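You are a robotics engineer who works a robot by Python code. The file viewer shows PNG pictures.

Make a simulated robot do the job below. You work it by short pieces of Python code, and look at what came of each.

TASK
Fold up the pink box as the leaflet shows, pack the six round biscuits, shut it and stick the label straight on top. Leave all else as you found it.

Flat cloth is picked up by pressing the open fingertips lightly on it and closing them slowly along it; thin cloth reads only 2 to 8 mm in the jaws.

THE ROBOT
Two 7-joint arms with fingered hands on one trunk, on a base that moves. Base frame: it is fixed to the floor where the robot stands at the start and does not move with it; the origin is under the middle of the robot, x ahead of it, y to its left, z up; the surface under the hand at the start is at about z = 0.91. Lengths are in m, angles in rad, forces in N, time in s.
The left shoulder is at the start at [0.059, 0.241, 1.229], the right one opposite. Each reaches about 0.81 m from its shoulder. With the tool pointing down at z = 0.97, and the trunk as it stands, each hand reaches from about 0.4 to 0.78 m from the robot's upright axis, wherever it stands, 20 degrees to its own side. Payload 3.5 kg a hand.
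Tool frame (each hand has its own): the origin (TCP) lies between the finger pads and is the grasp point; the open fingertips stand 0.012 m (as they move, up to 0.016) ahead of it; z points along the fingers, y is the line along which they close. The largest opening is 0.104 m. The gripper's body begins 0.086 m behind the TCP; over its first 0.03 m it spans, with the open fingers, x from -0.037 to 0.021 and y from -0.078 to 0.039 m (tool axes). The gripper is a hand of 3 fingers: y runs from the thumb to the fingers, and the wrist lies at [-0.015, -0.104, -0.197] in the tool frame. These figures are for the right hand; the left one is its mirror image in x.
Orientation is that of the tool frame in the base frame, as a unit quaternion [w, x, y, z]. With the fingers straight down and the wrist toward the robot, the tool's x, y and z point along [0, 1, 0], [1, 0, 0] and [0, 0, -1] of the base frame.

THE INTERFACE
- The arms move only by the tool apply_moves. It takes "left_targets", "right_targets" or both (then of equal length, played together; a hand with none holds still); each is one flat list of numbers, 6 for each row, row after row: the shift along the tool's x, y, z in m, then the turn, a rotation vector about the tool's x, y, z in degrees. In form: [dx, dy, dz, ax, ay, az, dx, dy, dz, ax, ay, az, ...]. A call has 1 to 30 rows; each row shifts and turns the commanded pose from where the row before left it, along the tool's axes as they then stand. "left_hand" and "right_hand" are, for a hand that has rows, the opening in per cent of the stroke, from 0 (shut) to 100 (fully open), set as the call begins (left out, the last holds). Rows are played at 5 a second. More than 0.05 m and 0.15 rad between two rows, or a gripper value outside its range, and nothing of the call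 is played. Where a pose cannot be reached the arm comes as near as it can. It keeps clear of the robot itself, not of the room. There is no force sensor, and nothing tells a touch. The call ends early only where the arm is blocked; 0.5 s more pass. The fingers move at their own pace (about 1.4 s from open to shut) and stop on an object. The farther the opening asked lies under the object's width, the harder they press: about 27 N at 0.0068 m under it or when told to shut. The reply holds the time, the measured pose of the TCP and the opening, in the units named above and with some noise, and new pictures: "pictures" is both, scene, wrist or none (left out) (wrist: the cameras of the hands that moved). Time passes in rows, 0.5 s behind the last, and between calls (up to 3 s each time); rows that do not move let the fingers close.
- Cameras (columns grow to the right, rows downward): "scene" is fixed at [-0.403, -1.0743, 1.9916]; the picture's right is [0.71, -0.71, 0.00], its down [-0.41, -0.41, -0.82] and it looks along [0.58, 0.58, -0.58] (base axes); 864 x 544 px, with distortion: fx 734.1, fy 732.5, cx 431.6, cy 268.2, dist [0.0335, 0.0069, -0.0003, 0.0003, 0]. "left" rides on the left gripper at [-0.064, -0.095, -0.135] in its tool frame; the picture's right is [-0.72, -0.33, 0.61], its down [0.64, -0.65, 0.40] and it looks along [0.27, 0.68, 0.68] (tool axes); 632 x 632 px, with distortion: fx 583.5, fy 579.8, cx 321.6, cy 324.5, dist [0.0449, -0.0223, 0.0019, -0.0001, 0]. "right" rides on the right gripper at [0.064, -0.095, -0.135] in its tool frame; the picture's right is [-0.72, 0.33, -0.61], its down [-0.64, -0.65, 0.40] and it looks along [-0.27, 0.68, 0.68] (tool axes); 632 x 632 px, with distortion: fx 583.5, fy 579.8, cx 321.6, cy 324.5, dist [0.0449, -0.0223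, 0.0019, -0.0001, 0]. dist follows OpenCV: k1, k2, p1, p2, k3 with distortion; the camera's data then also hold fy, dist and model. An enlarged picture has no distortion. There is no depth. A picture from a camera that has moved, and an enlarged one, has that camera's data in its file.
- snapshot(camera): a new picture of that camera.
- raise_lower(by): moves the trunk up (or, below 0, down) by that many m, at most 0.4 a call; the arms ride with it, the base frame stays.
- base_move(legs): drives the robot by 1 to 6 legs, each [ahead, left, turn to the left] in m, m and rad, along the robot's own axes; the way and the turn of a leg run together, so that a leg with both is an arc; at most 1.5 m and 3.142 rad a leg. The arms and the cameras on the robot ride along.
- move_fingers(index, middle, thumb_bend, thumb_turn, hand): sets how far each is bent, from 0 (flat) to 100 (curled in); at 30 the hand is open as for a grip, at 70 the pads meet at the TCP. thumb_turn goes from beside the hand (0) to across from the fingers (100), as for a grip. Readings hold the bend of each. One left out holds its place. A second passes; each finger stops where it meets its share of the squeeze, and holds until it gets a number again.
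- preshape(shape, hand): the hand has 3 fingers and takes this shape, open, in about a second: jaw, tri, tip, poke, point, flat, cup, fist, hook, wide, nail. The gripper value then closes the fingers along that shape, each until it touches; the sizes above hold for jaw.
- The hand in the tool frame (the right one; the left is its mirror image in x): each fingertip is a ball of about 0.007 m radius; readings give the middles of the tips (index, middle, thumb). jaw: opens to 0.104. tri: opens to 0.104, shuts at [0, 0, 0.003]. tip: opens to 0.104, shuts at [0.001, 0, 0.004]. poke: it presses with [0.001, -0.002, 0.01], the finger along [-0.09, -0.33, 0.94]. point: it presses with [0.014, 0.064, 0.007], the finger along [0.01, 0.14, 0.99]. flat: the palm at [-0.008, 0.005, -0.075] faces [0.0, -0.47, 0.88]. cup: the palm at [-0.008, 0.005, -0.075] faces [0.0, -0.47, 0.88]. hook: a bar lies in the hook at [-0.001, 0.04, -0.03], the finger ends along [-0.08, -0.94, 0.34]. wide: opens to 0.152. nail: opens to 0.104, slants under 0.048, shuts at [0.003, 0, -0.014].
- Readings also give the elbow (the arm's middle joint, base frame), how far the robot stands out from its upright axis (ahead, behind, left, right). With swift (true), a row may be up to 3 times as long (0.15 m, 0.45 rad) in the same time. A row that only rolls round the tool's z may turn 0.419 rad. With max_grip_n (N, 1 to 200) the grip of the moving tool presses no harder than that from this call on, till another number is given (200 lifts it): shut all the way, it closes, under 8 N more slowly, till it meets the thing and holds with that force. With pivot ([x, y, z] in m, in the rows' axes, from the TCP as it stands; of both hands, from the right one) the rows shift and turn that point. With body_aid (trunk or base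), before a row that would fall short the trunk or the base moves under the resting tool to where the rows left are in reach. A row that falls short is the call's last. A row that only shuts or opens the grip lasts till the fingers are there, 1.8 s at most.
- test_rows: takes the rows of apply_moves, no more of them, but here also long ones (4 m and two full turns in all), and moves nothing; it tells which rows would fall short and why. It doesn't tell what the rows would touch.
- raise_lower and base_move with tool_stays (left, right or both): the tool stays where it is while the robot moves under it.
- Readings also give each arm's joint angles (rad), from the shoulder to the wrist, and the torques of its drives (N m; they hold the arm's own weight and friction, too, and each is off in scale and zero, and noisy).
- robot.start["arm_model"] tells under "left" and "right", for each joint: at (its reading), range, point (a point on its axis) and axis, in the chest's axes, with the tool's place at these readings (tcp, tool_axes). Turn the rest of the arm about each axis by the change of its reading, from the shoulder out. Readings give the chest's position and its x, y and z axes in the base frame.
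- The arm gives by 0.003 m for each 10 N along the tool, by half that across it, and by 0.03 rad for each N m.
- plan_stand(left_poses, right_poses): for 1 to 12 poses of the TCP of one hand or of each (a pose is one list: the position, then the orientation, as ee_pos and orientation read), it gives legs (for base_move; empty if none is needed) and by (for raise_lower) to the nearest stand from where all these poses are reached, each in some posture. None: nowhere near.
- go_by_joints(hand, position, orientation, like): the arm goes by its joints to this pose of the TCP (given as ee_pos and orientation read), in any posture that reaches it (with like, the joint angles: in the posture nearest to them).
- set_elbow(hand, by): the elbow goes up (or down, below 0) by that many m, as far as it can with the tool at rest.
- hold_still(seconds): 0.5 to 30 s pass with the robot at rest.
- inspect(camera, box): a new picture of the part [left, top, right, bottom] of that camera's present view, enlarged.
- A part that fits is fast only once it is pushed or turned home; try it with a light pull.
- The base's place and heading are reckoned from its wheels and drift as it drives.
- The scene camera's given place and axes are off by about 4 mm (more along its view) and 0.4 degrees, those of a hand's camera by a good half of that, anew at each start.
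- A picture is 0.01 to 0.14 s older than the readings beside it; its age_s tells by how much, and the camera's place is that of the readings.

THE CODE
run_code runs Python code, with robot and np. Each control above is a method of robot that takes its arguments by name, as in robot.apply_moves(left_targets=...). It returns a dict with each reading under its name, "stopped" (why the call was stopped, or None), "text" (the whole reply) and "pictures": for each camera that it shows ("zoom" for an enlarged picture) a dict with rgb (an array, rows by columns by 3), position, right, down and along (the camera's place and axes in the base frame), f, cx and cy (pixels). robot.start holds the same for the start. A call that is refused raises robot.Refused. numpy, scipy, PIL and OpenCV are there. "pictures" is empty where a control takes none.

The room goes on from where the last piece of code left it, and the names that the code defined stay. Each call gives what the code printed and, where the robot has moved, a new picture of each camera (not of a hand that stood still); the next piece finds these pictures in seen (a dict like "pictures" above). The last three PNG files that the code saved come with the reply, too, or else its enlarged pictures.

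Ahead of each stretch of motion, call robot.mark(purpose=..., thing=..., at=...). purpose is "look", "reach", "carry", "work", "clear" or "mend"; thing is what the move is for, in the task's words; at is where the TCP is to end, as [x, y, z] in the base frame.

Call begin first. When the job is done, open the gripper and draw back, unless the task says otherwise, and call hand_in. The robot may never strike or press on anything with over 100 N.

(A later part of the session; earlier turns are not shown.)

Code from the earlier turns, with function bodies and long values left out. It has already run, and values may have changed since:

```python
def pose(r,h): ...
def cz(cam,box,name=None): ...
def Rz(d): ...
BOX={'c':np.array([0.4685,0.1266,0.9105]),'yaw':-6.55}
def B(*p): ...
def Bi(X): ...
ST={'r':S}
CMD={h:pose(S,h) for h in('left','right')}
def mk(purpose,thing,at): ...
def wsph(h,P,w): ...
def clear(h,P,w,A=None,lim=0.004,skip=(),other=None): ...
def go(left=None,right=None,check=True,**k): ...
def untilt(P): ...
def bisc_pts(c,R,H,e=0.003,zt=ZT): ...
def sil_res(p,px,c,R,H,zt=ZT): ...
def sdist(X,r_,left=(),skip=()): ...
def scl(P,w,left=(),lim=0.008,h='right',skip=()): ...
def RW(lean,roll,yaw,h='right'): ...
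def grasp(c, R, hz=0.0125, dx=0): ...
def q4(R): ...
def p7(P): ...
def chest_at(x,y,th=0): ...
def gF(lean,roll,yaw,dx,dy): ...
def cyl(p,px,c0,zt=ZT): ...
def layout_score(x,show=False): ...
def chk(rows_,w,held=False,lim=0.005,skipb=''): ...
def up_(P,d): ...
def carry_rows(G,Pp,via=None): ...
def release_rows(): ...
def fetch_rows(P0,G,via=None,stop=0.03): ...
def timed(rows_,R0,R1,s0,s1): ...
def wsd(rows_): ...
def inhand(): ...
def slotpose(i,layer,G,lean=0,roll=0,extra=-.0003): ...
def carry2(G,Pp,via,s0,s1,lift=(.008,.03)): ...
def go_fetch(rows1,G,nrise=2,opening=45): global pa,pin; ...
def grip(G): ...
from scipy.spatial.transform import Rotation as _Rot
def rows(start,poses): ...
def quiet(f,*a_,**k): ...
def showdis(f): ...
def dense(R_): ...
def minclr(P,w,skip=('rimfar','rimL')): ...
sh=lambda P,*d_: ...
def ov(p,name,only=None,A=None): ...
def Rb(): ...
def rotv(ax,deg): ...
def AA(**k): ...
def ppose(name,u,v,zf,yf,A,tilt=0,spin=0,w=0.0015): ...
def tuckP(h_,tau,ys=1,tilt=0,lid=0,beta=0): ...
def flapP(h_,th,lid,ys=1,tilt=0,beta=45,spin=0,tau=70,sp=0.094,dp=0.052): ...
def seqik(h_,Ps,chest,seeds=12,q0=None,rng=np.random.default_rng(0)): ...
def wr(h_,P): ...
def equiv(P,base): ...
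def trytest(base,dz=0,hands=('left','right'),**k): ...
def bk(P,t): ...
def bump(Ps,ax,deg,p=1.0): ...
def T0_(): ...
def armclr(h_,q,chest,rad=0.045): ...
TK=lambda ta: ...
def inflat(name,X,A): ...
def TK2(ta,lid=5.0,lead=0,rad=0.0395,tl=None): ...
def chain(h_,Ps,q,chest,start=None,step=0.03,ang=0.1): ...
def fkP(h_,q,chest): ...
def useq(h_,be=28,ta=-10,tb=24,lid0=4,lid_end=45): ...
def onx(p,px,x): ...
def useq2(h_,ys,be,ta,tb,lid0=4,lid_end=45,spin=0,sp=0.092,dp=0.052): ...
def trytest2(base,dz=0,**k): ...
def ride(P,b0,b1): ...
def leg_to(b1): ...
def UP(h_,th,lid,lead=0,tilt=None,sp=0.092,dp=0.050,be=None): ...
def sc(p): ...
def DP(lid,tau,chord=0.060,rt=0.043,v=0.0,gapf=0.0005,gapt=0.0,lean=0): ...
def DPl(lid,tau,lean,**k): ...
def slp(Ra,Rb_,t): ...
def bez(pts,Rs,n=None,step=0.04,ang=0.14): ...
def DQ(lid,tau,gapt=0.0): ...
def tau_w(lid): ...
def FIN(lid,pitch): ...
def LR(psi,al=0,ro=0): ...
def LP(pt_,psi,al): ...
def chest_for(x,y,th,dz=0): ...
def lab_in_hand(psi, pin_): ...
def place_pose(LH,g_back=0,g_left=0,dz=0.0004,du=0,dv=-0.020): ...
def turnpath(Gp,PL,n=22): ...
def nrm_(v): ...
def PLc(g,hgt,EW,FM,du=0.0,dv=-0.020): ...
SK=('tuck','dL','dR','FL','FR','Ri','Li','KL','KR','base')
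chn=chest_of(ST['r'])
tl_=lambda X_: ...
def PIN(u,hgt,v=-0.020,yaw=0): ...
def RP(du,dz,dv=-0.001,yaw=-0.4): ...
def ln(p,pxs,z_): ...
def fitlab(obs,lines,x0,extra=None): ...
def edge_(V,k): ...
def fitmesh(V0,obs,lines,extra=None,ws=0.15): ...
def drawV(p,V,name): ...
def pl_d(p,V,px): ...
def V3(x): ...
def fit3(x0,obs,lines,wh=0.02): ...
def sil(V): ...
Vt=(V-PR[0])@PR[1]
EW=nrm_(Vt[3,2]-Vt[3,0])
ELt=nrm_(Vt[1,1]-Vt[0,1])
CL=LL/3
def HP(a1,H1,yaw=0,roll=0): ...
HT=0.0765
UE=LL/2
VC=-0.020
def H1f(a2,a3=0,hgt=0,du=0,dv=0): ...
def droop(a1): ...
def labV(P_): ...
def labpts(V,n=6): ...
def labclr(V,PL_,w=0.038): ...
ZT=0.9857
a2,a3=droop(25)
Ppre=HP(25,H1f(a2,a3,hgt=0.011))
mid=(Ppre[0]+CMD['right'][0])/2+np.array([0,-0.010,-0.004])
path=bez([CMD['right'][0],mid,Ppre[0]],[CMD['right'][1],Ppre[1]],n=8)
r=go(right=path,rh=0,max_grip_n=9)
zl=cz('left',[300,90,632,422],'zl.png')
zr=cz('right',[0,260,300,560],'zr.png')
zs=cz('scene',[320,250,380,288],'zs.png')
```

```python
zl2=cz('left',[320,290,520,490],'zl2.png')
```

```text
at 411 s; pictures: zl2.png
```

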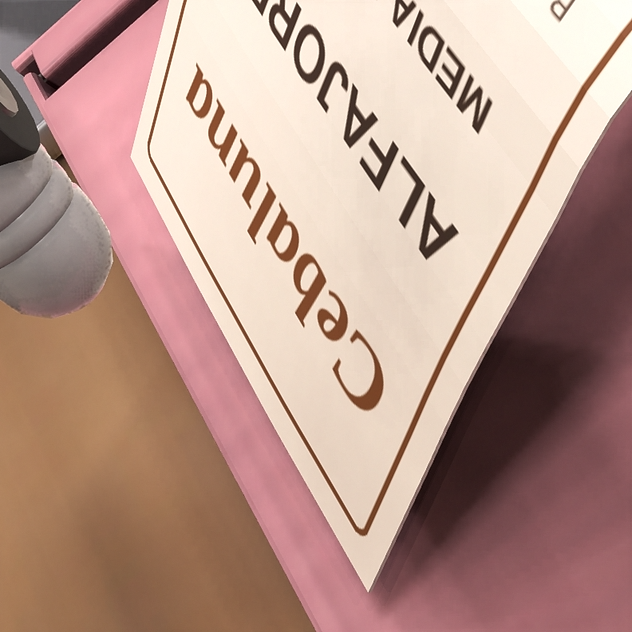

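```python
PR=pose(ST['r'],'right'); zs_=sc(zs)
obs=[(zl,(0,2),(575,242)),(zl2,(3,2),(368,592)),(zl2,(3,0),(131,156)),(zs_,(0,2),(148,197))]
lines=[(zl,'F',(470,156)),(zl,'L',(490,345)),(zl2,'L',(520,285)),(zl2,'L',(430,468)),(zl,'R',(163,300)),(zl2,'R',(155,50)),
 (zs_,'F',(300,299)),(zs_,'L',(250,190)),(zs_,'L',(430,210)),(zs_,'K',(700,327)),(zs_,'K',(790,383)),(zs_,'R',(700,410)),
 (zr,'R',(2,136)),(zr,'R',(200,262)),(zr,'R',(300,320)),(zr,'L',(110,250)),(zr,'L',(250,342)),(zr,'L',(400,431))]
Vp=labV(PR); e3=nrm_(Vp[3,1]-Vp[2,1]); ew=nrm_(Vp[3,2]-Vp[3,0])
x0=np.r_[Vp[3,1],_Rot.from_matrix(np.c_[e3,ew,np.cross(e3,ew)]).as_rotvec(),4,12]
def rep(V):
    W=Bi(V.reshape(-1,3)).reshape(4,3,3)-[0,0,HT]; ew=nrm_(W[3,2]-W[3,0])
    print('free R',np.round(W[3,0],4),'free L',np.round(W[3,2],4),'H1',np.round(W[1,1],4),'yaw %.1f roll %.1f'%(np.degrees(np.arctan2(-ew[0],ew[1])),np.degrees(np.arcsin(ew[2]))),'pitches',[round(float(np.degrees(np.arcsin((W[i,1,2]-W[i+1,1,2])/CL))),1) for i in range(3)])
x3=fit3(x0,obs,lines); V=V3(x3); rep(V)
xl=fit3(x3,[o for o in obs if o[0] is not zs_],[l for l in lines if l[0] is zl or l[0] is zl2]); rep(V3(xl))
xl=fit3(x3,[o for o in obs if o[0] is not zs_],[l for l in lines if l[0] is not zs_]); rep(V3(xl))
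print('pred'); rep(Vp)
print('L back',ln(zl2,[(40,108),(316,630)],ZT)); print('L right',ln(zl2,[(47,95),(160,10)],ZT))
for hh in (0.0,0.004,0.008,0.012): print(hh,ln(zl2,[(131,156),(368,592)],ZT+hh))
```

```text
res [ 0.8 -0.8  0.4  1.9  0.3  0.4  2.1  0.3  0.3 -2.5  2.6  1.   0.7  0.6  0.9  1.1  0.4  0.8 -1.2 -0.8  1.1 -1.5 -1.7 -0.4  0.3  0.3  0.4  0.3  0.3  0.3  0.1
  0.3] hinges [ 3.  14.5]
free R [ 0.0559 -0.0592  0.0118] free L [0.0573 0.0168 0.0121] H1 [-0.0023 -0.0204  0.0605] yaw -1.0 roll 0.2 pitches [23.6, 38.0, 41.0]
res [ 0.1 -0.1  0.  -0.1  0.2 -0.1  0.1 -0.1  0.1 -0.1 -0.1  0.1  0.1 -0.1 -0.1  0.   0.3] hinges [ 2.  16.7]
free R [ 0.0539 -0.0599  0.0113] free L [0.0556 0.0161 0.0105] H1 [-0.003  -0.0201  0.0608] yaw -1.2 roll -0.6 pitches [23.1, 39.8, 41.8]
res [-0.1 -0.3  0.2  0.9  0.5  0.   0.2 -0.3  0.3 -0.5 -0.2 -0.1  0.3 -0.2  0.1  0.5 -0.1 -0.2  0.6  0.2 -0.3  0.1  0.3] hinges [ 3.1 12.6]
free R [ 0.0535 -0.0585  0.0134] free L [0.0559 0.0175 0.0129] H1 [-0.0036 -0.0183  0.0623] yaw -1.8 roll -0.4 pitches [26.0, 38.6, 41.7]
pred
free R [ 0.0571 -0.0581  0.0103] free L [0.0569 0.0179 0.0105] H1 [-0.0019 -0.0205  0.0589] yaw 0.2 roll 0.2 pitches [24.9, 37.6, 41.4]
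L back ([[0.0668, -0.0908], [0.0677, 0.0104]], np.float64(-0.5))
L right ([[0.0647, -0.0919], [0.041, -0.0891]], np.float64(-6.8))
0.0 ([[0.0574, -0.0699], [0.0592, 0.0105]], np.float64(-1.2))
0.004 ([[0.0562, -0.0664], [0.0579, 0.0125]], np.float64(-1.2))
0.008 ([[0.0549, -0.0629], [0.0566, 0.0145]], np.float64(-1.2))
0.012 ([[0.0537, -0.0593], [0.0553, 0.0164]], np.float64(-1.2))
at 411 s; pictures: none, as the robot has not moved
```

```python
from scipy.optimize import minimize_scalar
def equil(a1,H):
    def a2_(a3): return np.degrees(np.arcsin(np.clip(H/CL-np.sin(np.radians(a3)),-1,1)))
    def E(a3):
        a2=a2_(a3); return 0.5*np.radians(a1-a2)**2+0.5*np.radians(a2-a3)**2+np.radians(8.1)*np.sin(np.radians(a3))
    a3=minimize_scalar(E,bounds=(0,60),method='bounded').x; return a2_(a3),a3
YW,RO,DU,DV=0.8,0.3,0.0005,0.002
def HPc(a1,H1):
    P_=HP(a1,H1); E_=B(UE,VC,HT); Rc=Rb()@rotv((0,0,1),YW)@rotv((1,0,0),RO)@Rb().T
    return (E_+Rc@(P_[0]-E_)+Rb()@np.array([DU,DV,0]),Rc@P_[1])
path=[]
a2,a3=droop(26); path.append(HPc(26,H1f(a2,a3,hgt=0.005)))
for a1,H in [(27,0.0485),(29,0.044),(32,0.039),(35,0.034),(39,0.029),(43,0.024),(47,0.019),(50,0.0155)]:
    a2,a3=equil(a1,H); P_=HPc(a1,H1f(a2,a3,hgt=-0.0005)); path.append(P_)
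    print(a1,H,'a2 %.1f a3 %.1f'%(a2,a3),np.round(Bi(P_[0])-[0,0,HT],4),clear('right',P_,0.0,lim=0.02,skip=SK,other=('left',CMD['left'],0.038)))
qs,e,mg,wh=chain('right',path,ST['r']['right_joint angles'],chn,start=CMD['right']); print(e,mg,np.round(qs[-1],2),armclr('right',qs[-1],chn))
n,X,r_=wsph('right',path[-1],0.0); o_=sdist(X,r_); print({k:round(v.min()*1000) for k,v in o_.items()})
cam_=path[-1][0]+path[-1][1]@np.array([0.064,-0.095,-0.135]); print(cam_)
```

```text
27 0.0485 a2 38.3 a3 40.7 [-0.03   -0.0425  0.0526] F/iMCP 15; lid/iPIP 17; R/iMCP 16; Rs/iMCP 16
29 0.044 a2 35.3 a3 35.1 [-0.0332 -0.0425  0.0491] F/iPIP 14; lid/iPIP 16; R/iMCP 17; Rs/iMCP 16
32 0.039 a2 32.4 a3 29.1 [-0.0361 -0.0425  0.0456] F/iPIP 13; lid/iPIP 14; R/iMCP 18; Rs/iPIP 18
35 0.034 a2 29.7 a3 23.3 [-0.0383 -0.0425  0.0421] F/iPIP 11; lid/iPIP 13; R/iMCP 19; Rs/iPIP 18
39 0.029 a2 27.3 a3 17.5 [-0.0397 -0.0425  0.0391] F/iPIP 11; lid/iPIP 14; Rs/iPIP 20
43 0.024 a2 25.0 a3 11.9 [-0.0405 -0.0425  0.0359] F/iPIP 11; lid/iPIP 13
47 0.019 a2 22.8 a3 6.3 [-0.0408 -0.0425  0.0328] F/iPIP 10; lid/iDIP 12
50 0.0155 a2 21.3 a3 2.5 [-0.0406 -0.0425  0.0306] F/iPIP 10; lid/iDIP 12
3.067468753819879e-11 0.35593629889929046 [ 0.99  1.16 -1.32  2.03 -0.96  0.66  0.02] ('disp', 90, array([ 0.2 , -0.45,  1.19]), array([ 0.36, -0.24,  1.13]))
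{'disp': 38, 'plate': 112, 'label': 48, 'rimfar': 209, 'rimL': 101, 'rimF': 100, 'rimR': 310, 'leaflet': 249}
[ 0.4169 -0.2157  1.0412]
at 411 s; pictures: none, as the robot has not moved
```

```python
mk('carry','label',path[-1][0])
r=go(right=path,rh=0,max_grip_n=9)
print(r['right_bend'],r['right_fingertips'],r['clock'])
zl2=cz('left',[320,230,600,510],'zl2.png'); zr=cz('right',[0,260,300,560],'zr.png'); zs=cz('scene',[320,255,380,293],'zs.png')
```

```text
right p [ 0.3908 -0.0421  1.0155] dev mm [-0.2  0.2 -1.1] deg [ 0.1  0.1 -0.2] w 0.0 q [ 1.02  1.16 -1.35  2.02 -0.93  0.65 -0.  ] tq [10.23, 4.74, 4.22, 2.04, 0.35, -0.38, -0.08]
[72.0, 71.0, 66.0, 100.0] [[0.0063, -0.004, 0.0026], [-0.011, 0.0018, 0.0046], [0.0003, -0.0131, 0.0029]] 412.8
at 413 s; pictures: scene, right, zl2.png, zr.png, zs.png
```

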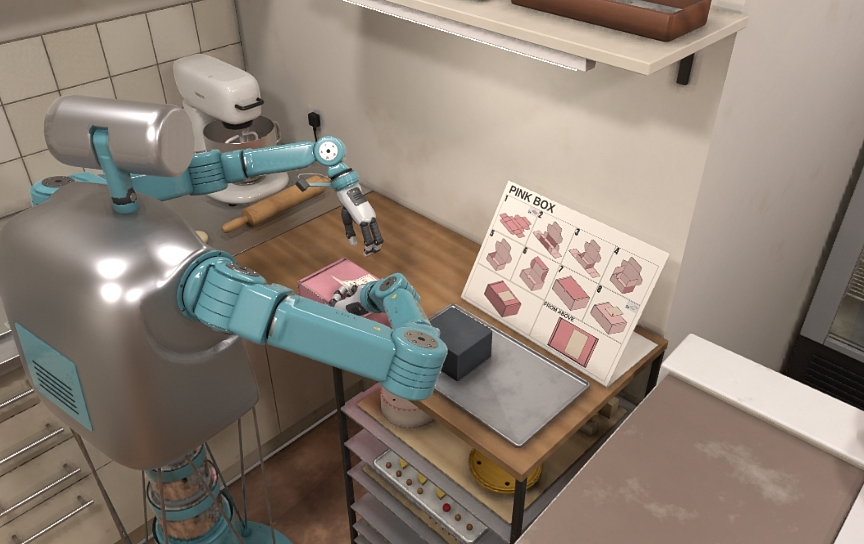

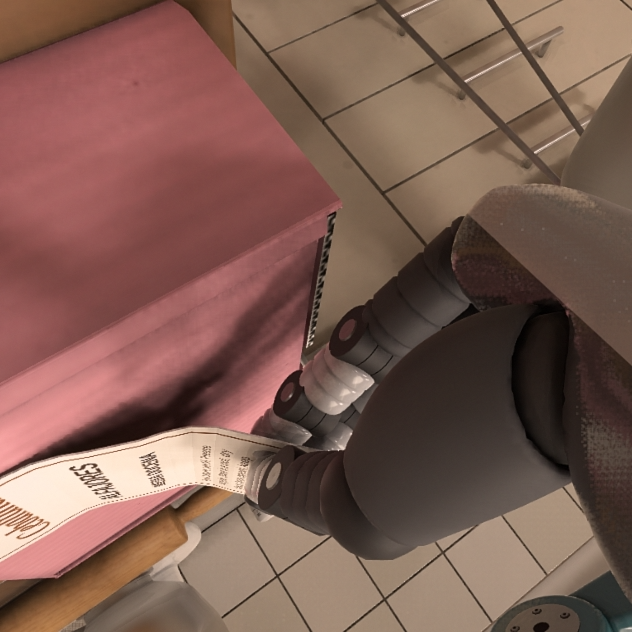

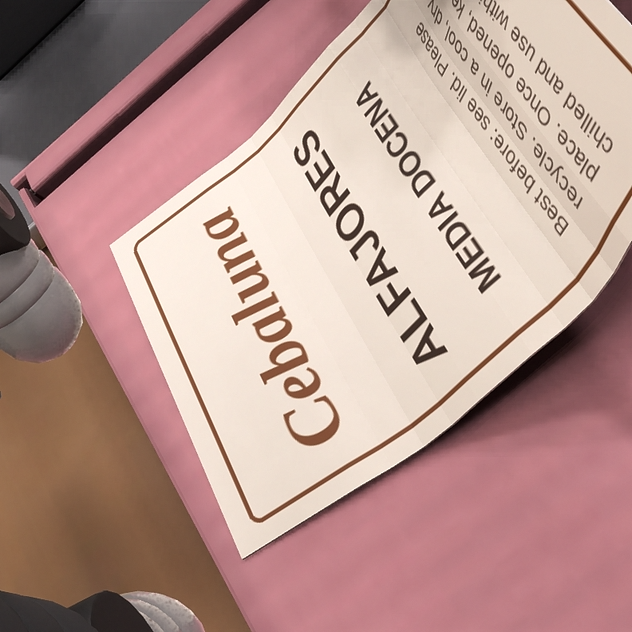

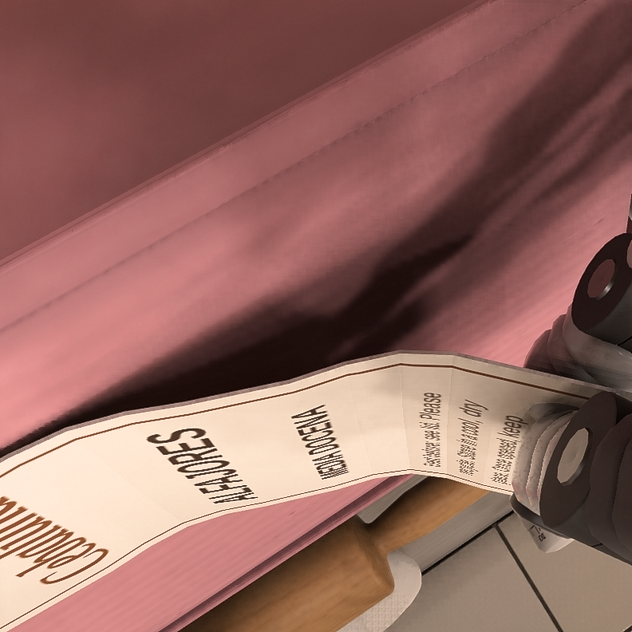

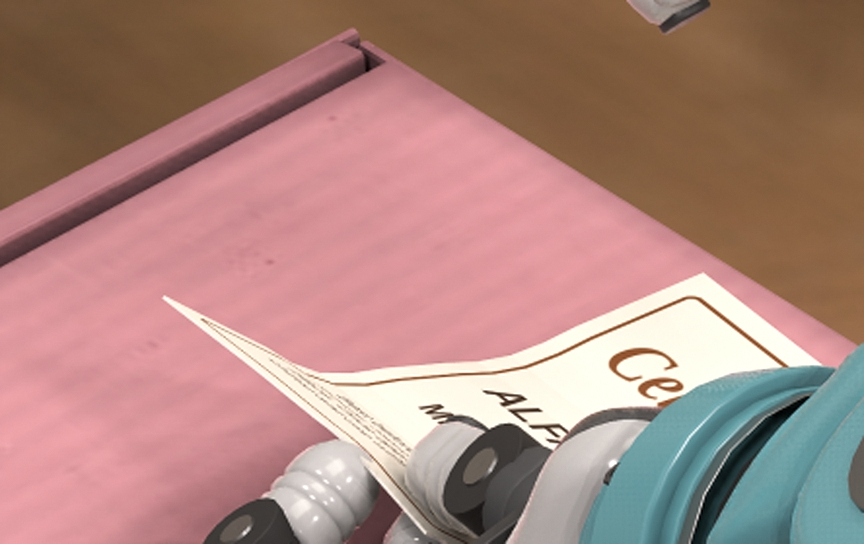

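```python
zl=cz('left',[330,100,632,402],'zl.png')
print('L back',ln(zl2,[(28,217),(249,630)],ZT)); print('free',ln(zl2,[(110,245),(243,559)],ZT+0.001)); print('left',ln(zl2,[(243,559),(400,463)],ZT+0.001))
zs_=sc(zs); print('S back',ln(zs_,[(390,57),(850,357)],ZT)); print('S free',ln(zs_,[(704,273),(815,365)],ZT+0.001),ln(zs_,[(704,273),(530,347)],ZT+0.001))
```

```text
L back ([[0.0677, -0.0904], [0.068, 0.0191]], np.float64(-0.1))
free ([[0.054, -0.0668], [0.0623, 0.0085]], np.float64(-6.3))
left ([[0.0623, 0.0085], [0.0297, 0.0119]], np.float64(-5.9))
S back ([[0.0715, 0.0911], [0.0682, -0.0281]], np.float64(-1.6))
S free ([[0.0662, 0.0052], [0.0618, -0.0267]], np.float64(-7.8)) ([[0.0662, 0.0052], [0.0328, 0.01]], np.float64(-8.0))
at 413 s; pictures: zl.png
```

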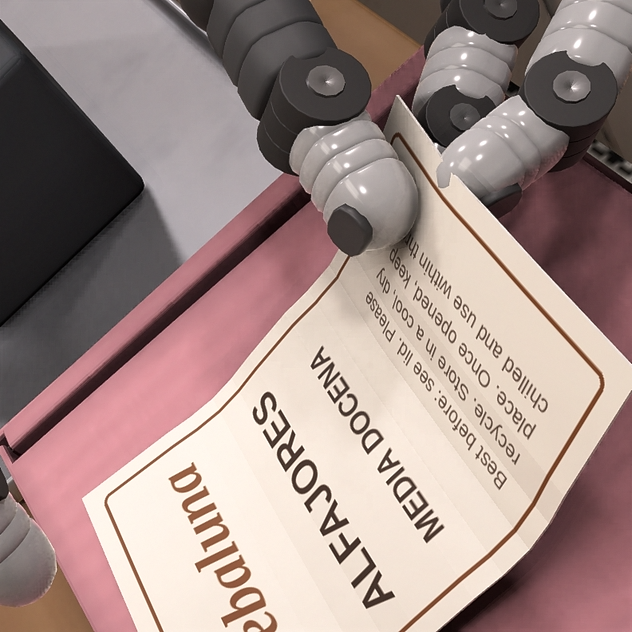

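```python
PR=pose(ST['r'],'right')
obs=[(zl2,(3,2),(243,559)),(zl2,(3,0),(110,245)),(zs_,(0,2),(163,296)),(zs_,(3,2),(704,273))]
lines=[(zl,'F',(560,283)),(zl,'F',(625,357)),(zl,'L',(600,447)),(zl2,'L',(330,506)),(zl2,'L',(500,383)),(zl2,'R',(190,185)),(zl2,'R',(325,50)),
 (zs_,'F',(300,408)),(zs_,'L',(250,340)),(zs_,'L',(420,367)),(zs_,'L',(600,318)),(zs_,'K',(810,361)),
 (zr,'R',(200,393)),(zr,'R',(20,448)),(zr,'L',(80,587)),(zr,'L',(300,494)),(zr,'L',(480,486))]
x0=np.r_[B(0.058,-0.029,HT),_Rot.from_matrix(Rz(-6)).as_rotvec(),-22,-30]
x3=fit3(x0,obs,lines,wh=0.002); V=V3(x3); rep(V)
Vt2=(V-PR[0])@PR[1]; print(np.round(Vt2[:2],4)); print(np.round(Vt[:2],4))
EW2=nrm_(Vt2[3,2]-Vt2[3,0]); EL2=nrm_(Vt2[1,1]-Vt2[0,1])
dR=np.c_[EL2,EW2,np.cross(EL2,EW2)]@np.c_[ELt,EW,np.cross(ELt,EW)].T; rv=np.degrees(_Rot.from_matrix(dR).as_rotvec())
print('turn in tool',np.round(rv,1),'in label axes',np.round(np.c_[ELt,EW,np.cross(ELt,EW)].T@rv,1),'in base',np.round(PR[1]@rv,1))
drawV(zl,V,'a.png'); drawV(zr,V,'b.png'); drawV(zs_,V,'c.png')
```

```text
res [ 1.4 -0.7  0.8  0.7 -0.4  0.6 -2.   1.6  0.2 -2.3  1.5 -0.4  2.5  2.3  1.5  0.4  0.4  0.  -0.1 -2.2  1.3  0.4 -0.2 -1.8 -0.4 -0.1  0.2 -0.8 -1.2 -0.  -0. ] hinges [-22.4 -24.5]
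free R [ 0.0551 -0.0683 -0.    ] free L [ 0.0642  0.0071 -0.    ] H1 [-0.0134 -0.0218  0.0137] yaw -6.9 roll -0.0 pitches [46.3, 21.8, -0.7]
[[[-0.0049 -0.0084 -0.016 ]
  [-0.0197  0.0016  0.0176]
  [-0.0345  0.0116  0.0511]]

 [[ 0.0284 -0.016   0.001 ]
  [ 0.0136 -0.0061  0.0346]
  [-0.0012  0.0039  0.0681]]]
[[[-0.0044 -0.0127 -0.0151]
  [-0.0213  0.0011  0.016 ]
  [-0.0381  0.0149  0.0472]]

 [[ 0.0282 -0.0169  0.0044]
  [ 0.0113 -0.0031  0.0355]
  [-0.0055  0.0107  0.0666]]]
turn in tool [ 7.6  2.9 -1.8] in label axes [ 5.2 -3.8 -5.3] in base [-0.7 -3.8 -7.5]
at 413 s; pictures: a.png, b.png, c.png
```

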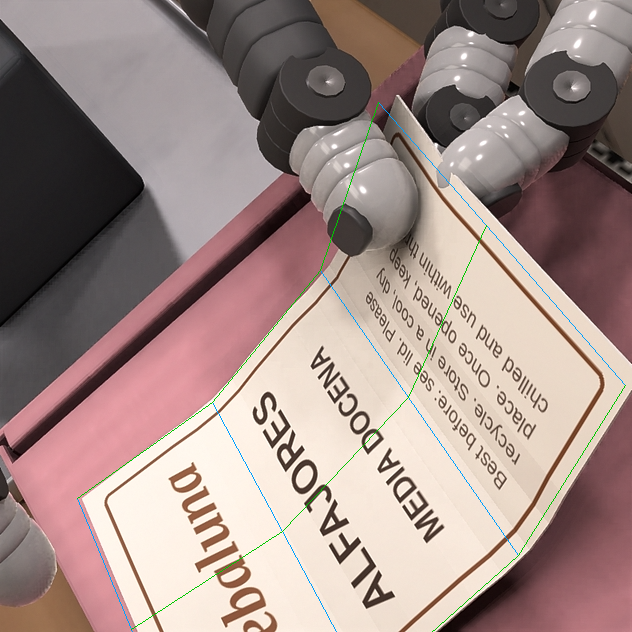

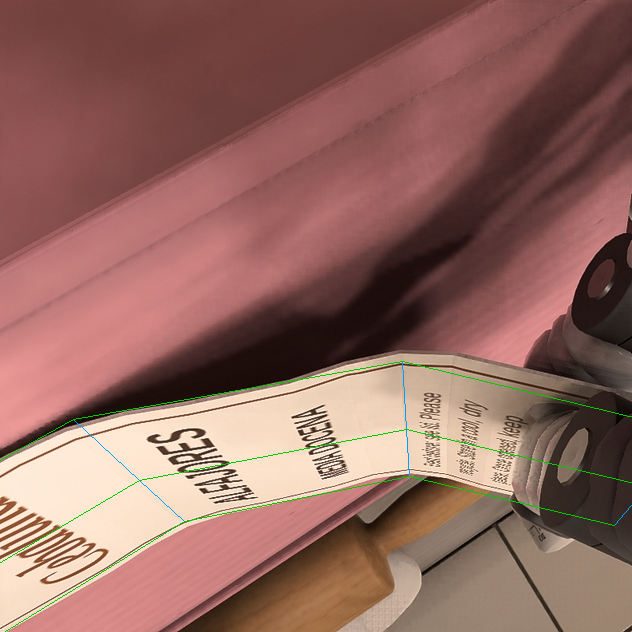

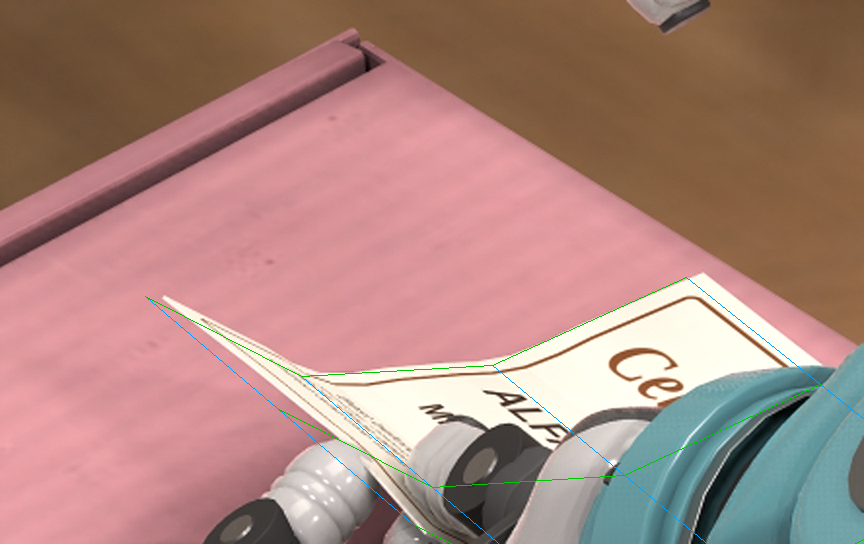

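```python
def yawP(P_,deg,c_,d_=(0,0,0)):
    Rc=Rz(deg); return (c_+Rc@(P_[0]-c_)+np.array(d_),Rc@P_[1])
P0=CMD['right']; cp=P0[0]+P0[1]@np.array([0.001,-0.008,0.003])
path=[yawP(P0,6.2*t,cp,(0,0,dz)) for t,dz in [(0.25,0.001),(0.5,0.002),(0.75,0.002),(1,0.001),(1,0.0005)]]
print([clear('right',P_,0.0,lim=0.012,skip=SK,other=('left',CMD['left'],0.038)) for P_ in path])
mk('mend','label',path[-1][0])
r=go(right=path,rh=0,max_grip_n=9)
print(r['right_bend'],r['right_fingertips'],r['clock'])
zl2=cz('left',[320,230,600,510],'zl2.png'); zs=cz('scene',[320,255,380,293],'zs.png')
```

```text
['F/iPIP 11', 'F/iPIP 12', 'F/iPIP 12', 'F/iPIP 11', 'F/iPIP 10; lid/iDIP 12']
right p [ 0.3915 -0.0432  1.0162] dev mm [ 0.5 -0.  -0.9] deg [0.1 0.1 0.1] w 0.0 q [ 1.02  1.12 -1.32  1.93 -0.87  0.8  -0.11] tq [11.42, 4.95, 4.32, 1.97, 0.48, -0.28, -0.01]
[72.0, 71.0, 66.0, 100.0] [[0.0068, -0.004, 0.0023], [-0.011, 0.0018, 0.0046], [-0.0002, -0.0143, 0.0019]] 414.2
at 414 s; pictures: scene, right, zl2.png, zs.png
```

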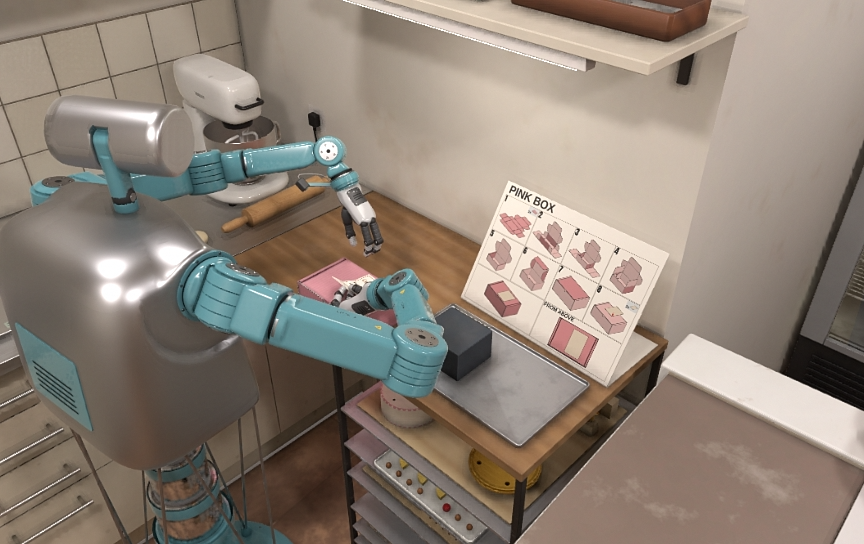

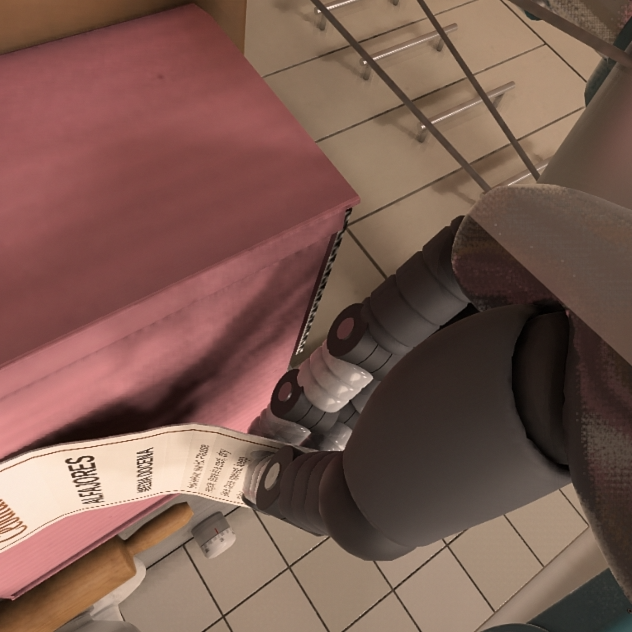

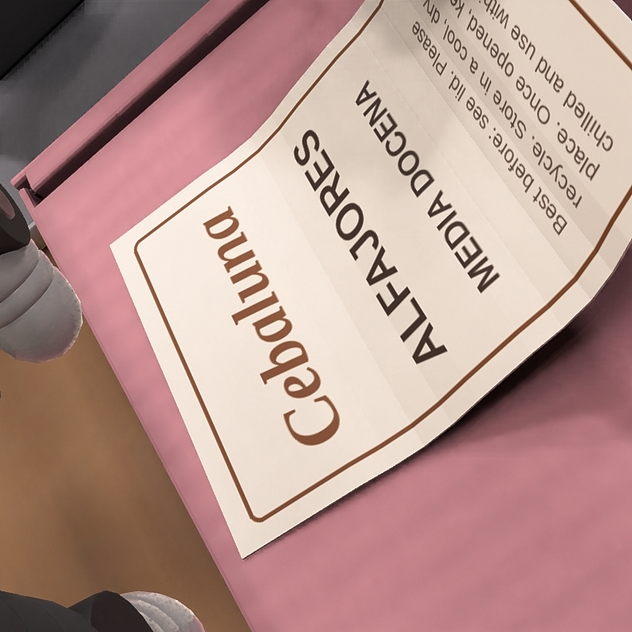

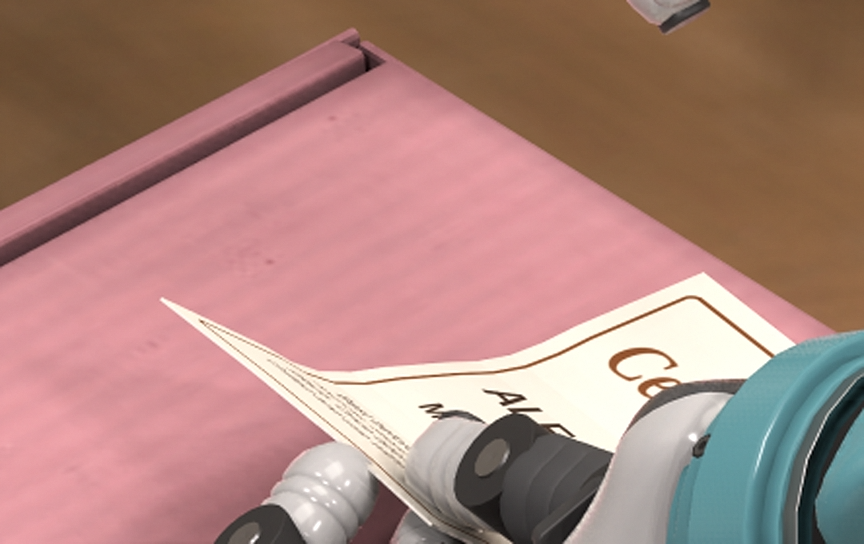

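```python
P0=CMD['right']; PRm=pose(ST['r'],'right'); cp=PRm[0]+PRm[1]@np.array([0.002,-0.0085,0.003])
eu=nrm_((V[3,1]-V[2,1])*[1,1,0]); H2=V[2,1]; d_=cp-H2; rad0=np.hypot(d_@eu,d_[2]); th0=np.degrees(np.arctan2(d_[2],-d_@eu)); print(rad0,th0)
def peelP(th,rad,R_=None):
    dd=-eu*(rad*np.cos(np.radians(th))-rad0*np.cos(np.radians(th0)))+np.array([0,0,rad*np.sin(np.radians(th))-rad0*np.sin(np.radians(th0))])
    return (P0[0]+dd,P0[1] if R_ is None else R_)
path=[peelP(th,rad0+dr) for th,dr in [(40,0),(49,0.0005),(57,0.001),(60,0.004),(61,0.007),(62,0.010)]]
print([ (np.round(Bi(P_[0]),3).tolist(),clear('right',P_,0.0,lim=0.012,skip=SK,other=('left',CMD['left'],0.038))) for P_ in path])
mk('mend','label',path[-1][0])
r=go(right=path,rh=0,max_grip_n=9)
print(r['right_bend'],r['right_fingertips'],r['clock'])
zl2=cz('left',[320,190,632,502],'zl2.png'); zs=cz('scene',[290,245,390,308],'zs.png')
```

```text
0.05997888234036982 32.96707132239259
[([-0.036, -0.044, 0.114], ''), ([-0.03, -0.045, 0.121], ''), ([-0.024, -0.045, 0.126], ''), ([-0.022, -0.046, 0.13], ''), ([-0.023, -0.046, 0.134], ''), ([-0.023, -0.045, 0.137], '')]
right p [ 0.4088 -0.0447  1.0452] dev mm [ 0.5  0.7 -1.1] deg [0.1 0.1 0.1] w 0.0 q [ 1.09  1.11 -1.29  1.9  -0.85  0.87 -0.05] tq [12.14, 4.93, 4.57, 1.4, 0.55, -0.22, -0.1]
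[72.0, 71.0, 66.0, 100.0] [[0.0068, -0.004, 0.0023], [-0.011, 0.0018, 0.0046], [0.0009, -0.0135, 0.0026]] 415.8
at 416 s; pictures: scene, right, zl2.png, zs.png
```

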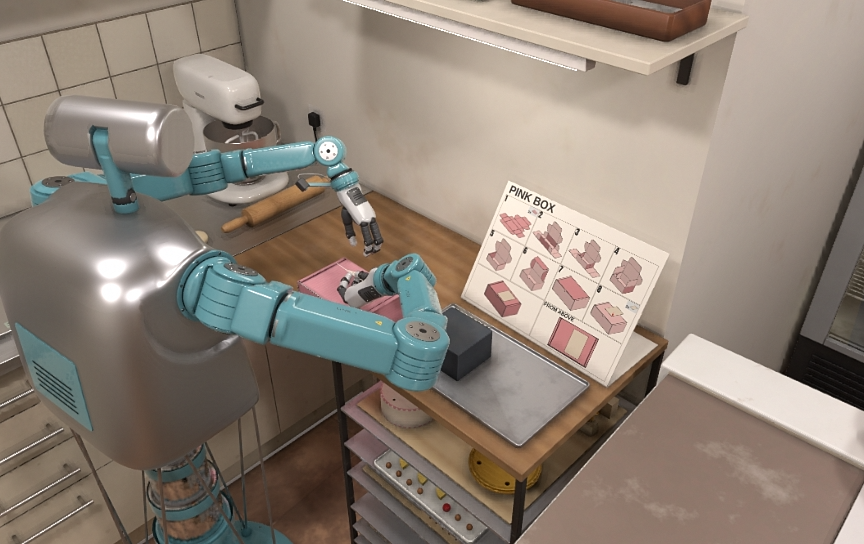

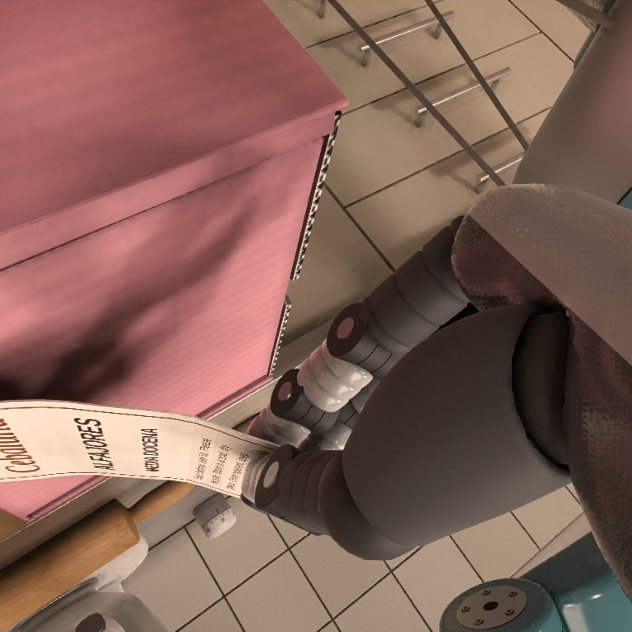

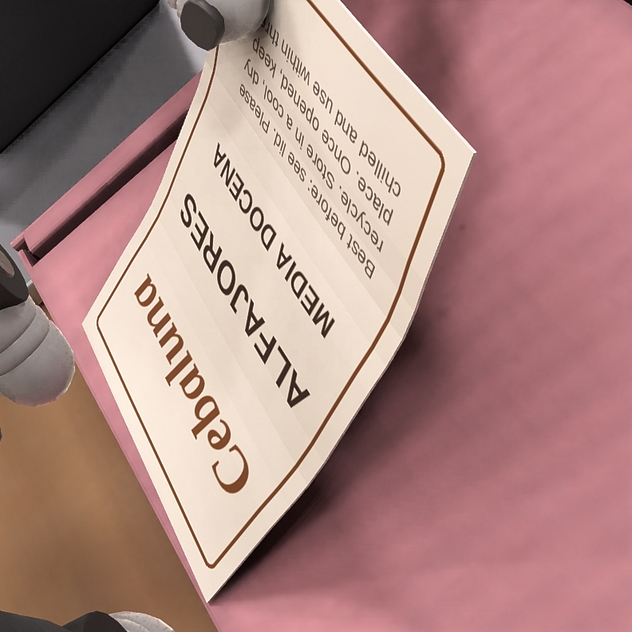

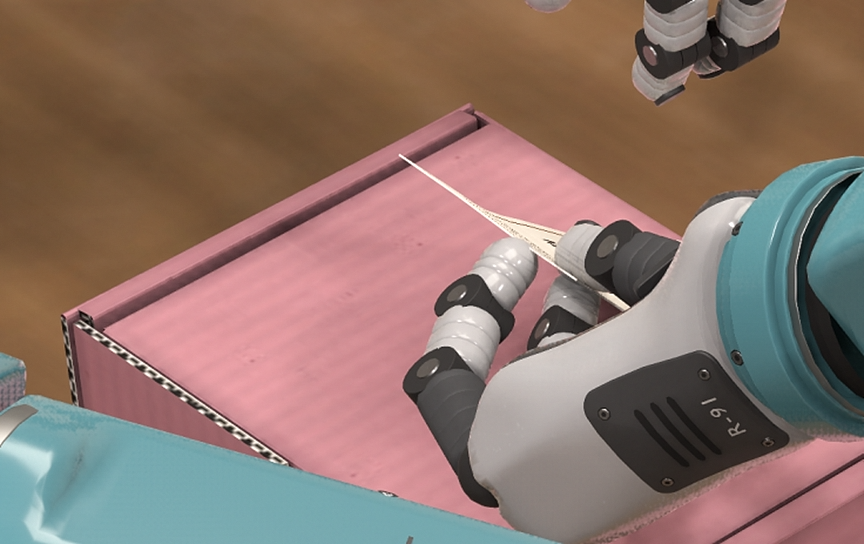

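```python
PR=pose(ST['r'],'right'); zs_=sc(zs)
print('L back',ln(zl2,[(26,268),(219,630)],ZT)); print('free',ln(zl2,[(82,323),(209,602)],ZT+0.001))
zr=cz('right',[0,260,300,560],'zr.png')
obs=[(zl2,(3,2),(209,602)),(zl2,(3,0),(82,323)),(zl2,(0,2),(476,153)),(zs_,(0,2),(399,155))]
lines=[(zl2,'F',(400,66)),(zl2,'F',(342,2)),(zl2,'L',(445,245)),(zl2,'L',(355,415)),(zl2,'L',(255,548)),(zl2,'R',(115,268)),(zl2,'R',(175,150))]
x0=np.r_[B(0.066,-0.02,HT),_Rot.from_matrix(Rz(-2)@rotv((0,1,0),20)).as_rotvec(),-20,-10]
x3=fit3(x0,obs,lines,wh=0.002); V=V3(x3); rep(V)
x3=fit3(x0,obs[:3],lines,wh=0.002); V=V3(x3); rep(V)
drawV(zr,V,'b.png')
```

```text
L back ([[0.0669, -0.0924], [0.0675, 0.0159]], np.float64(-0.3))
free ([[0.0607, -0.0652], [0.0662, 0.0106]], np.float64(-4.1))
res [-0.1 -0.2  0.1 -0.1  0.2 -0.2  0.8 -0.8  0.4 -2.6  1.5 -0.5  0.9  0.8  0.5 -0.1  0.5  0.2 -0.4 -0.  -0. ] hinges [ -2.6 -23.7]
free R [ 0.061  -0.066  -0.0007] free L [ 0.0665  0.0098 -0.0004] H1 [-0.002  -0.0236  0.0379] yaw -4.1 roll 0.3 pitches [55.3, 31.6, 29.0]
res [-0.  -0.  -0.   0.   0.1 -0.1  0.   0.  -0.   0.1 -0.2  0.2 -0.2  0.1  0.1 -0.  -0.  -0. ] hinges [ -6.7 -16.7]
free R [ 0.061  -0.0659 -0.0003] free L [ 0.0666  0.0099 -0.0007] H1 [-0.0009 -0.0231  0.0394] yaw -4.2 roll -0.3 pitches [51.6, 34.9, 28.2]
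at 416 s; pictures: zr.png, b.png
```

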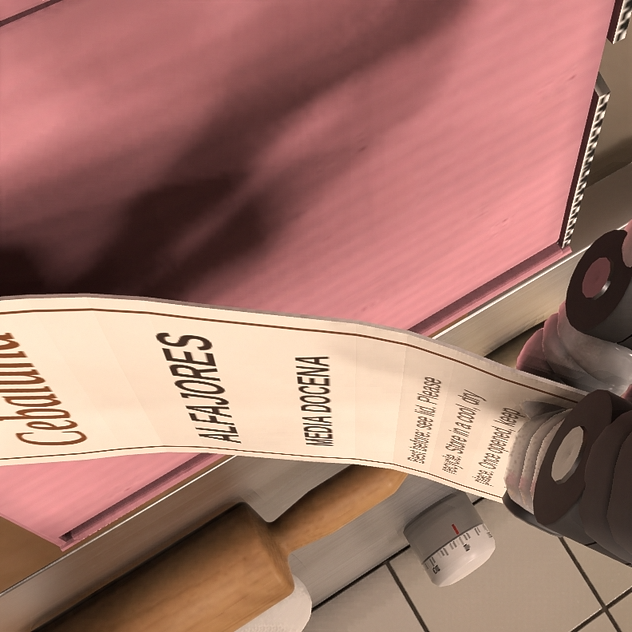

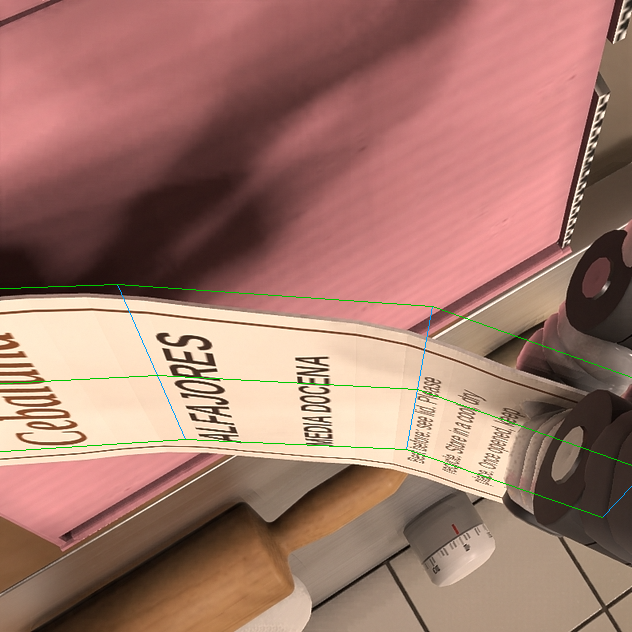

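```python
P0=CMD['right']; E_=V[3,1].copy()
path=[yawP(P0,3.9*t,E_,Rb()@np.array([-0.008,0.009,0])*t) for t in (0.25,0.5,0.75,1,1)]
print([ (np.round(Bi(P_[0]),3).tolist(),clear('right',P_,0.0,lim=0.012,skip=SK,other=('left',CMD['left'],0.038))) for P_ in path])
mk('mend','label',path[-1][0])
r=go(right=path,rh=0,max_grip_n=9)
print(r['right_bend'],r['right_fingertips'],r['clock'])
zl2=cz('left',[320,190,632,502],'zl2.png')
```

```text
[([-0.025, -0.045, 0.137], ''), ([-0.027, -0.044, 0.137], ''), ([-0.028, -0.043, 0.137], ''), ([-0.03, -0.042, 0.137], ''), ([-0.03, -0.042, 0.137], '')]
right p [ 0.4015 -0.0425  1.0456] dev mm [-0.2 -0.3 -0.7] deg [0.2 0.2 0. ] w 0.0 q [ 1.09  1.09 -1.28  1.88 -0.83  0.93 -0.09] tq [12.48, 3.94, 4.65, 1.25, 0.59, -0.17, -0.09]
[72.0, 71.0, 66.0, 100.0] [[0.0068, -0.004, 0.0023], [-0.011, 0.0018, 0.0046], [0.0009, -0.0135, 0.0026]] 416.9
at 417 s; pictures: scene, right, zl2.png
```

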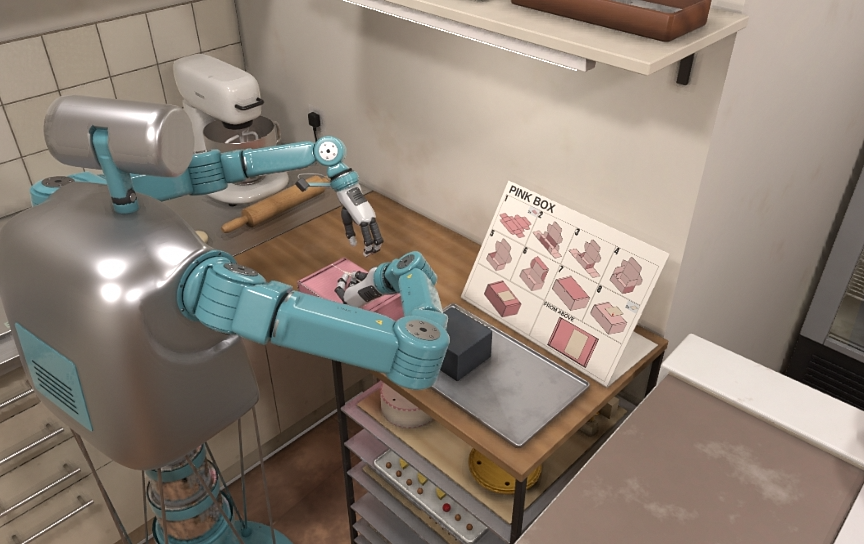

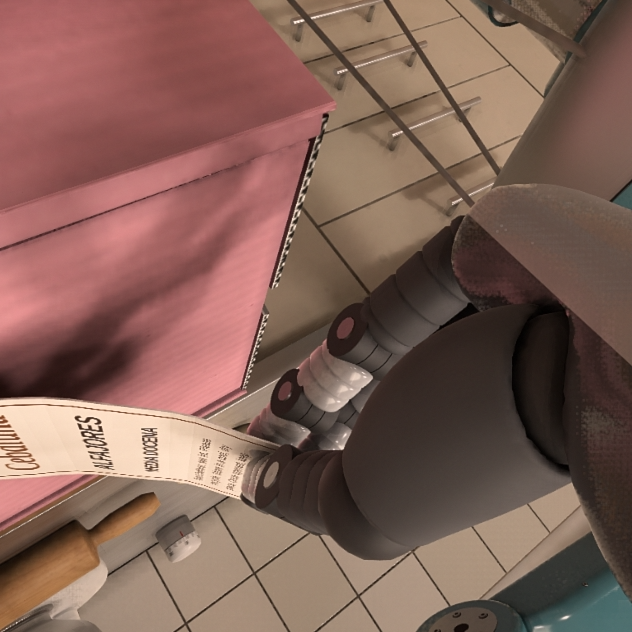

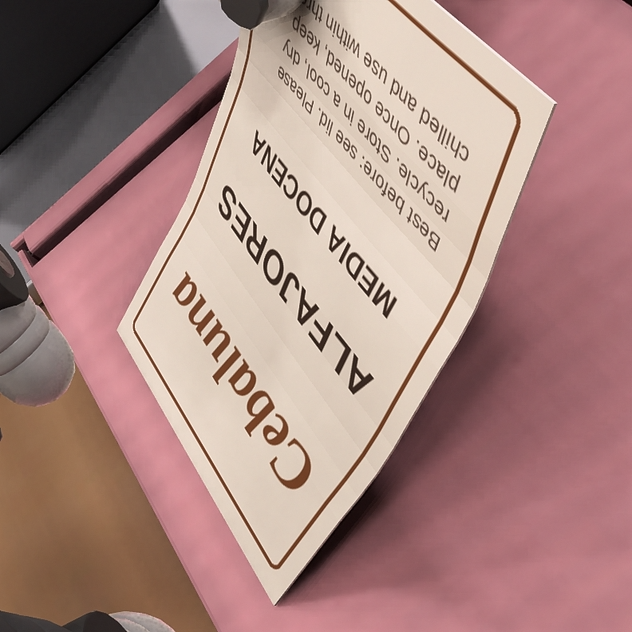

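```python
def meas(z,FR,FL,HL,lines,x0,back=((26,268),(219,630))):
    print('L back',ln(z,list(back),ZT)); print('free',ln(z,[FR,FL],ZT+0.0005))
    obs=[(z,(3,2),FL),(z,(3,0),FR)]+([(z,(0,2),HL)] if HL else [])
    x=fit3(x0,obs,[(z,k,px) for k,px in lines],wh=0.002); V=V3(x); rep(V); return x,V
x3,V=meas(zl2,(117,330),(274,604),(557,103),[('F',(500,54)),('F',(441,2)),('L',(520,205)),('L',(440,377)),('L',(335,533)),('R',(150,266)),('R',(212,135))],x3)
print('right edge of lid',ln(zl2,[(36,262),(218,105)],ZT))
```

```text
L back ([[0.0668, -0.0924], [0.0674, 0.016]], np.float64(-0.3))
free ([[0.0542, -0.0569], [0.055, 0.0186]], np.float64(-0.6))
res [-0.   0.3 -0.1  0.  -0.2  0.2 -0.1  0.   0.  -0.   0.1 -0.   0.   0.3 -0.2  0.  -0.  -0. ] hinges [ -9.7 -14. ]
free R [ 0.0542 -0.0571  0.0003] free L [0.055  0.0189 0.0002] H1 [-0.0095 -0.0184  0.0412] yaw -0.6 roll -0.1 pitches [51.4, 37.4, 27.7]
right edge of lid ([[0.0637, -0.0916], [0.0037, -0.0898]], np.float64(-1.8))
at 417 s; pictures: none, as the robot has not moved
```

```python
def reach_(a1,H):
    a2,a3=equil(a1,H); return CL*(np.cos(np.radians(a2))+np.cos(np.radians(a3))),a2,a3
P0=CMD['right']; H0=0.0412; d0=reach_(51,H0)[0]; cp=P0[0]+P0[1]@np.array([0.002,-0.0085,0.003]); path=[]
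for H,yw in [(0.037,0.4),(0.033,0.8),(0.029,1.2),(0.026,1.5),(0.026,1.5)]:
    d,a2,a3=reach_(50.5,H); path.append(yawP(P0,yw,cp,Rb()@np.array([-(d-d0)+0.0003,0,H-H0]))); print(H,round(a2,1),round(a3,1),np.round(Bi(path[-1][0]),4),clear('right',path[-1],0.0,lim=0.02,skip=SK,other=('left',CMD['left'],0.038)))
mk('carry','label',path[-1][0])
r=go(right=path,rh=0,max_grip_n=9)
print(r['right_bend'],r['right_fingertips'],r['clock'])
zl2=cz('left',[320,190,632,502],'zl2.png')
```

```text
0.037 35.0 23.3 [-0.032  -0.0424  0.1326] 
0.033 32.4 19.2 [-0.034  -0.0425  0.1286] 
0.029 29.8 15.2 [-0.0356 -0.0426  0.1246] 
0.026 27.9 12.3 [-0.0367 -0.0426  0.1216] 
0.026 27.9 12.3 [-0.0367 -0.0426  0.1216] 
right p [ 0.3942 -0.0423  1.0291] dev mm [-0.7  0.1 -2. ] deg [0.3 0.1 0.1] w 0.0 q [ 1.06  1.08 -1.29  1.86 -0.83  0.94 -0.15] tq [11.67, 4.01, 4.14, 1.46, 0.5, -0.16, -0.06]
[72.0, 71.0, 66.0, 100.0] [[0.0068, -0.004, 0.0023], [-0.011, 0.0018, 0.0046], [0.0009, -0.0135, 0.0026]] 418.2
at 418 s; pictures: scene, right, zl2.png
```

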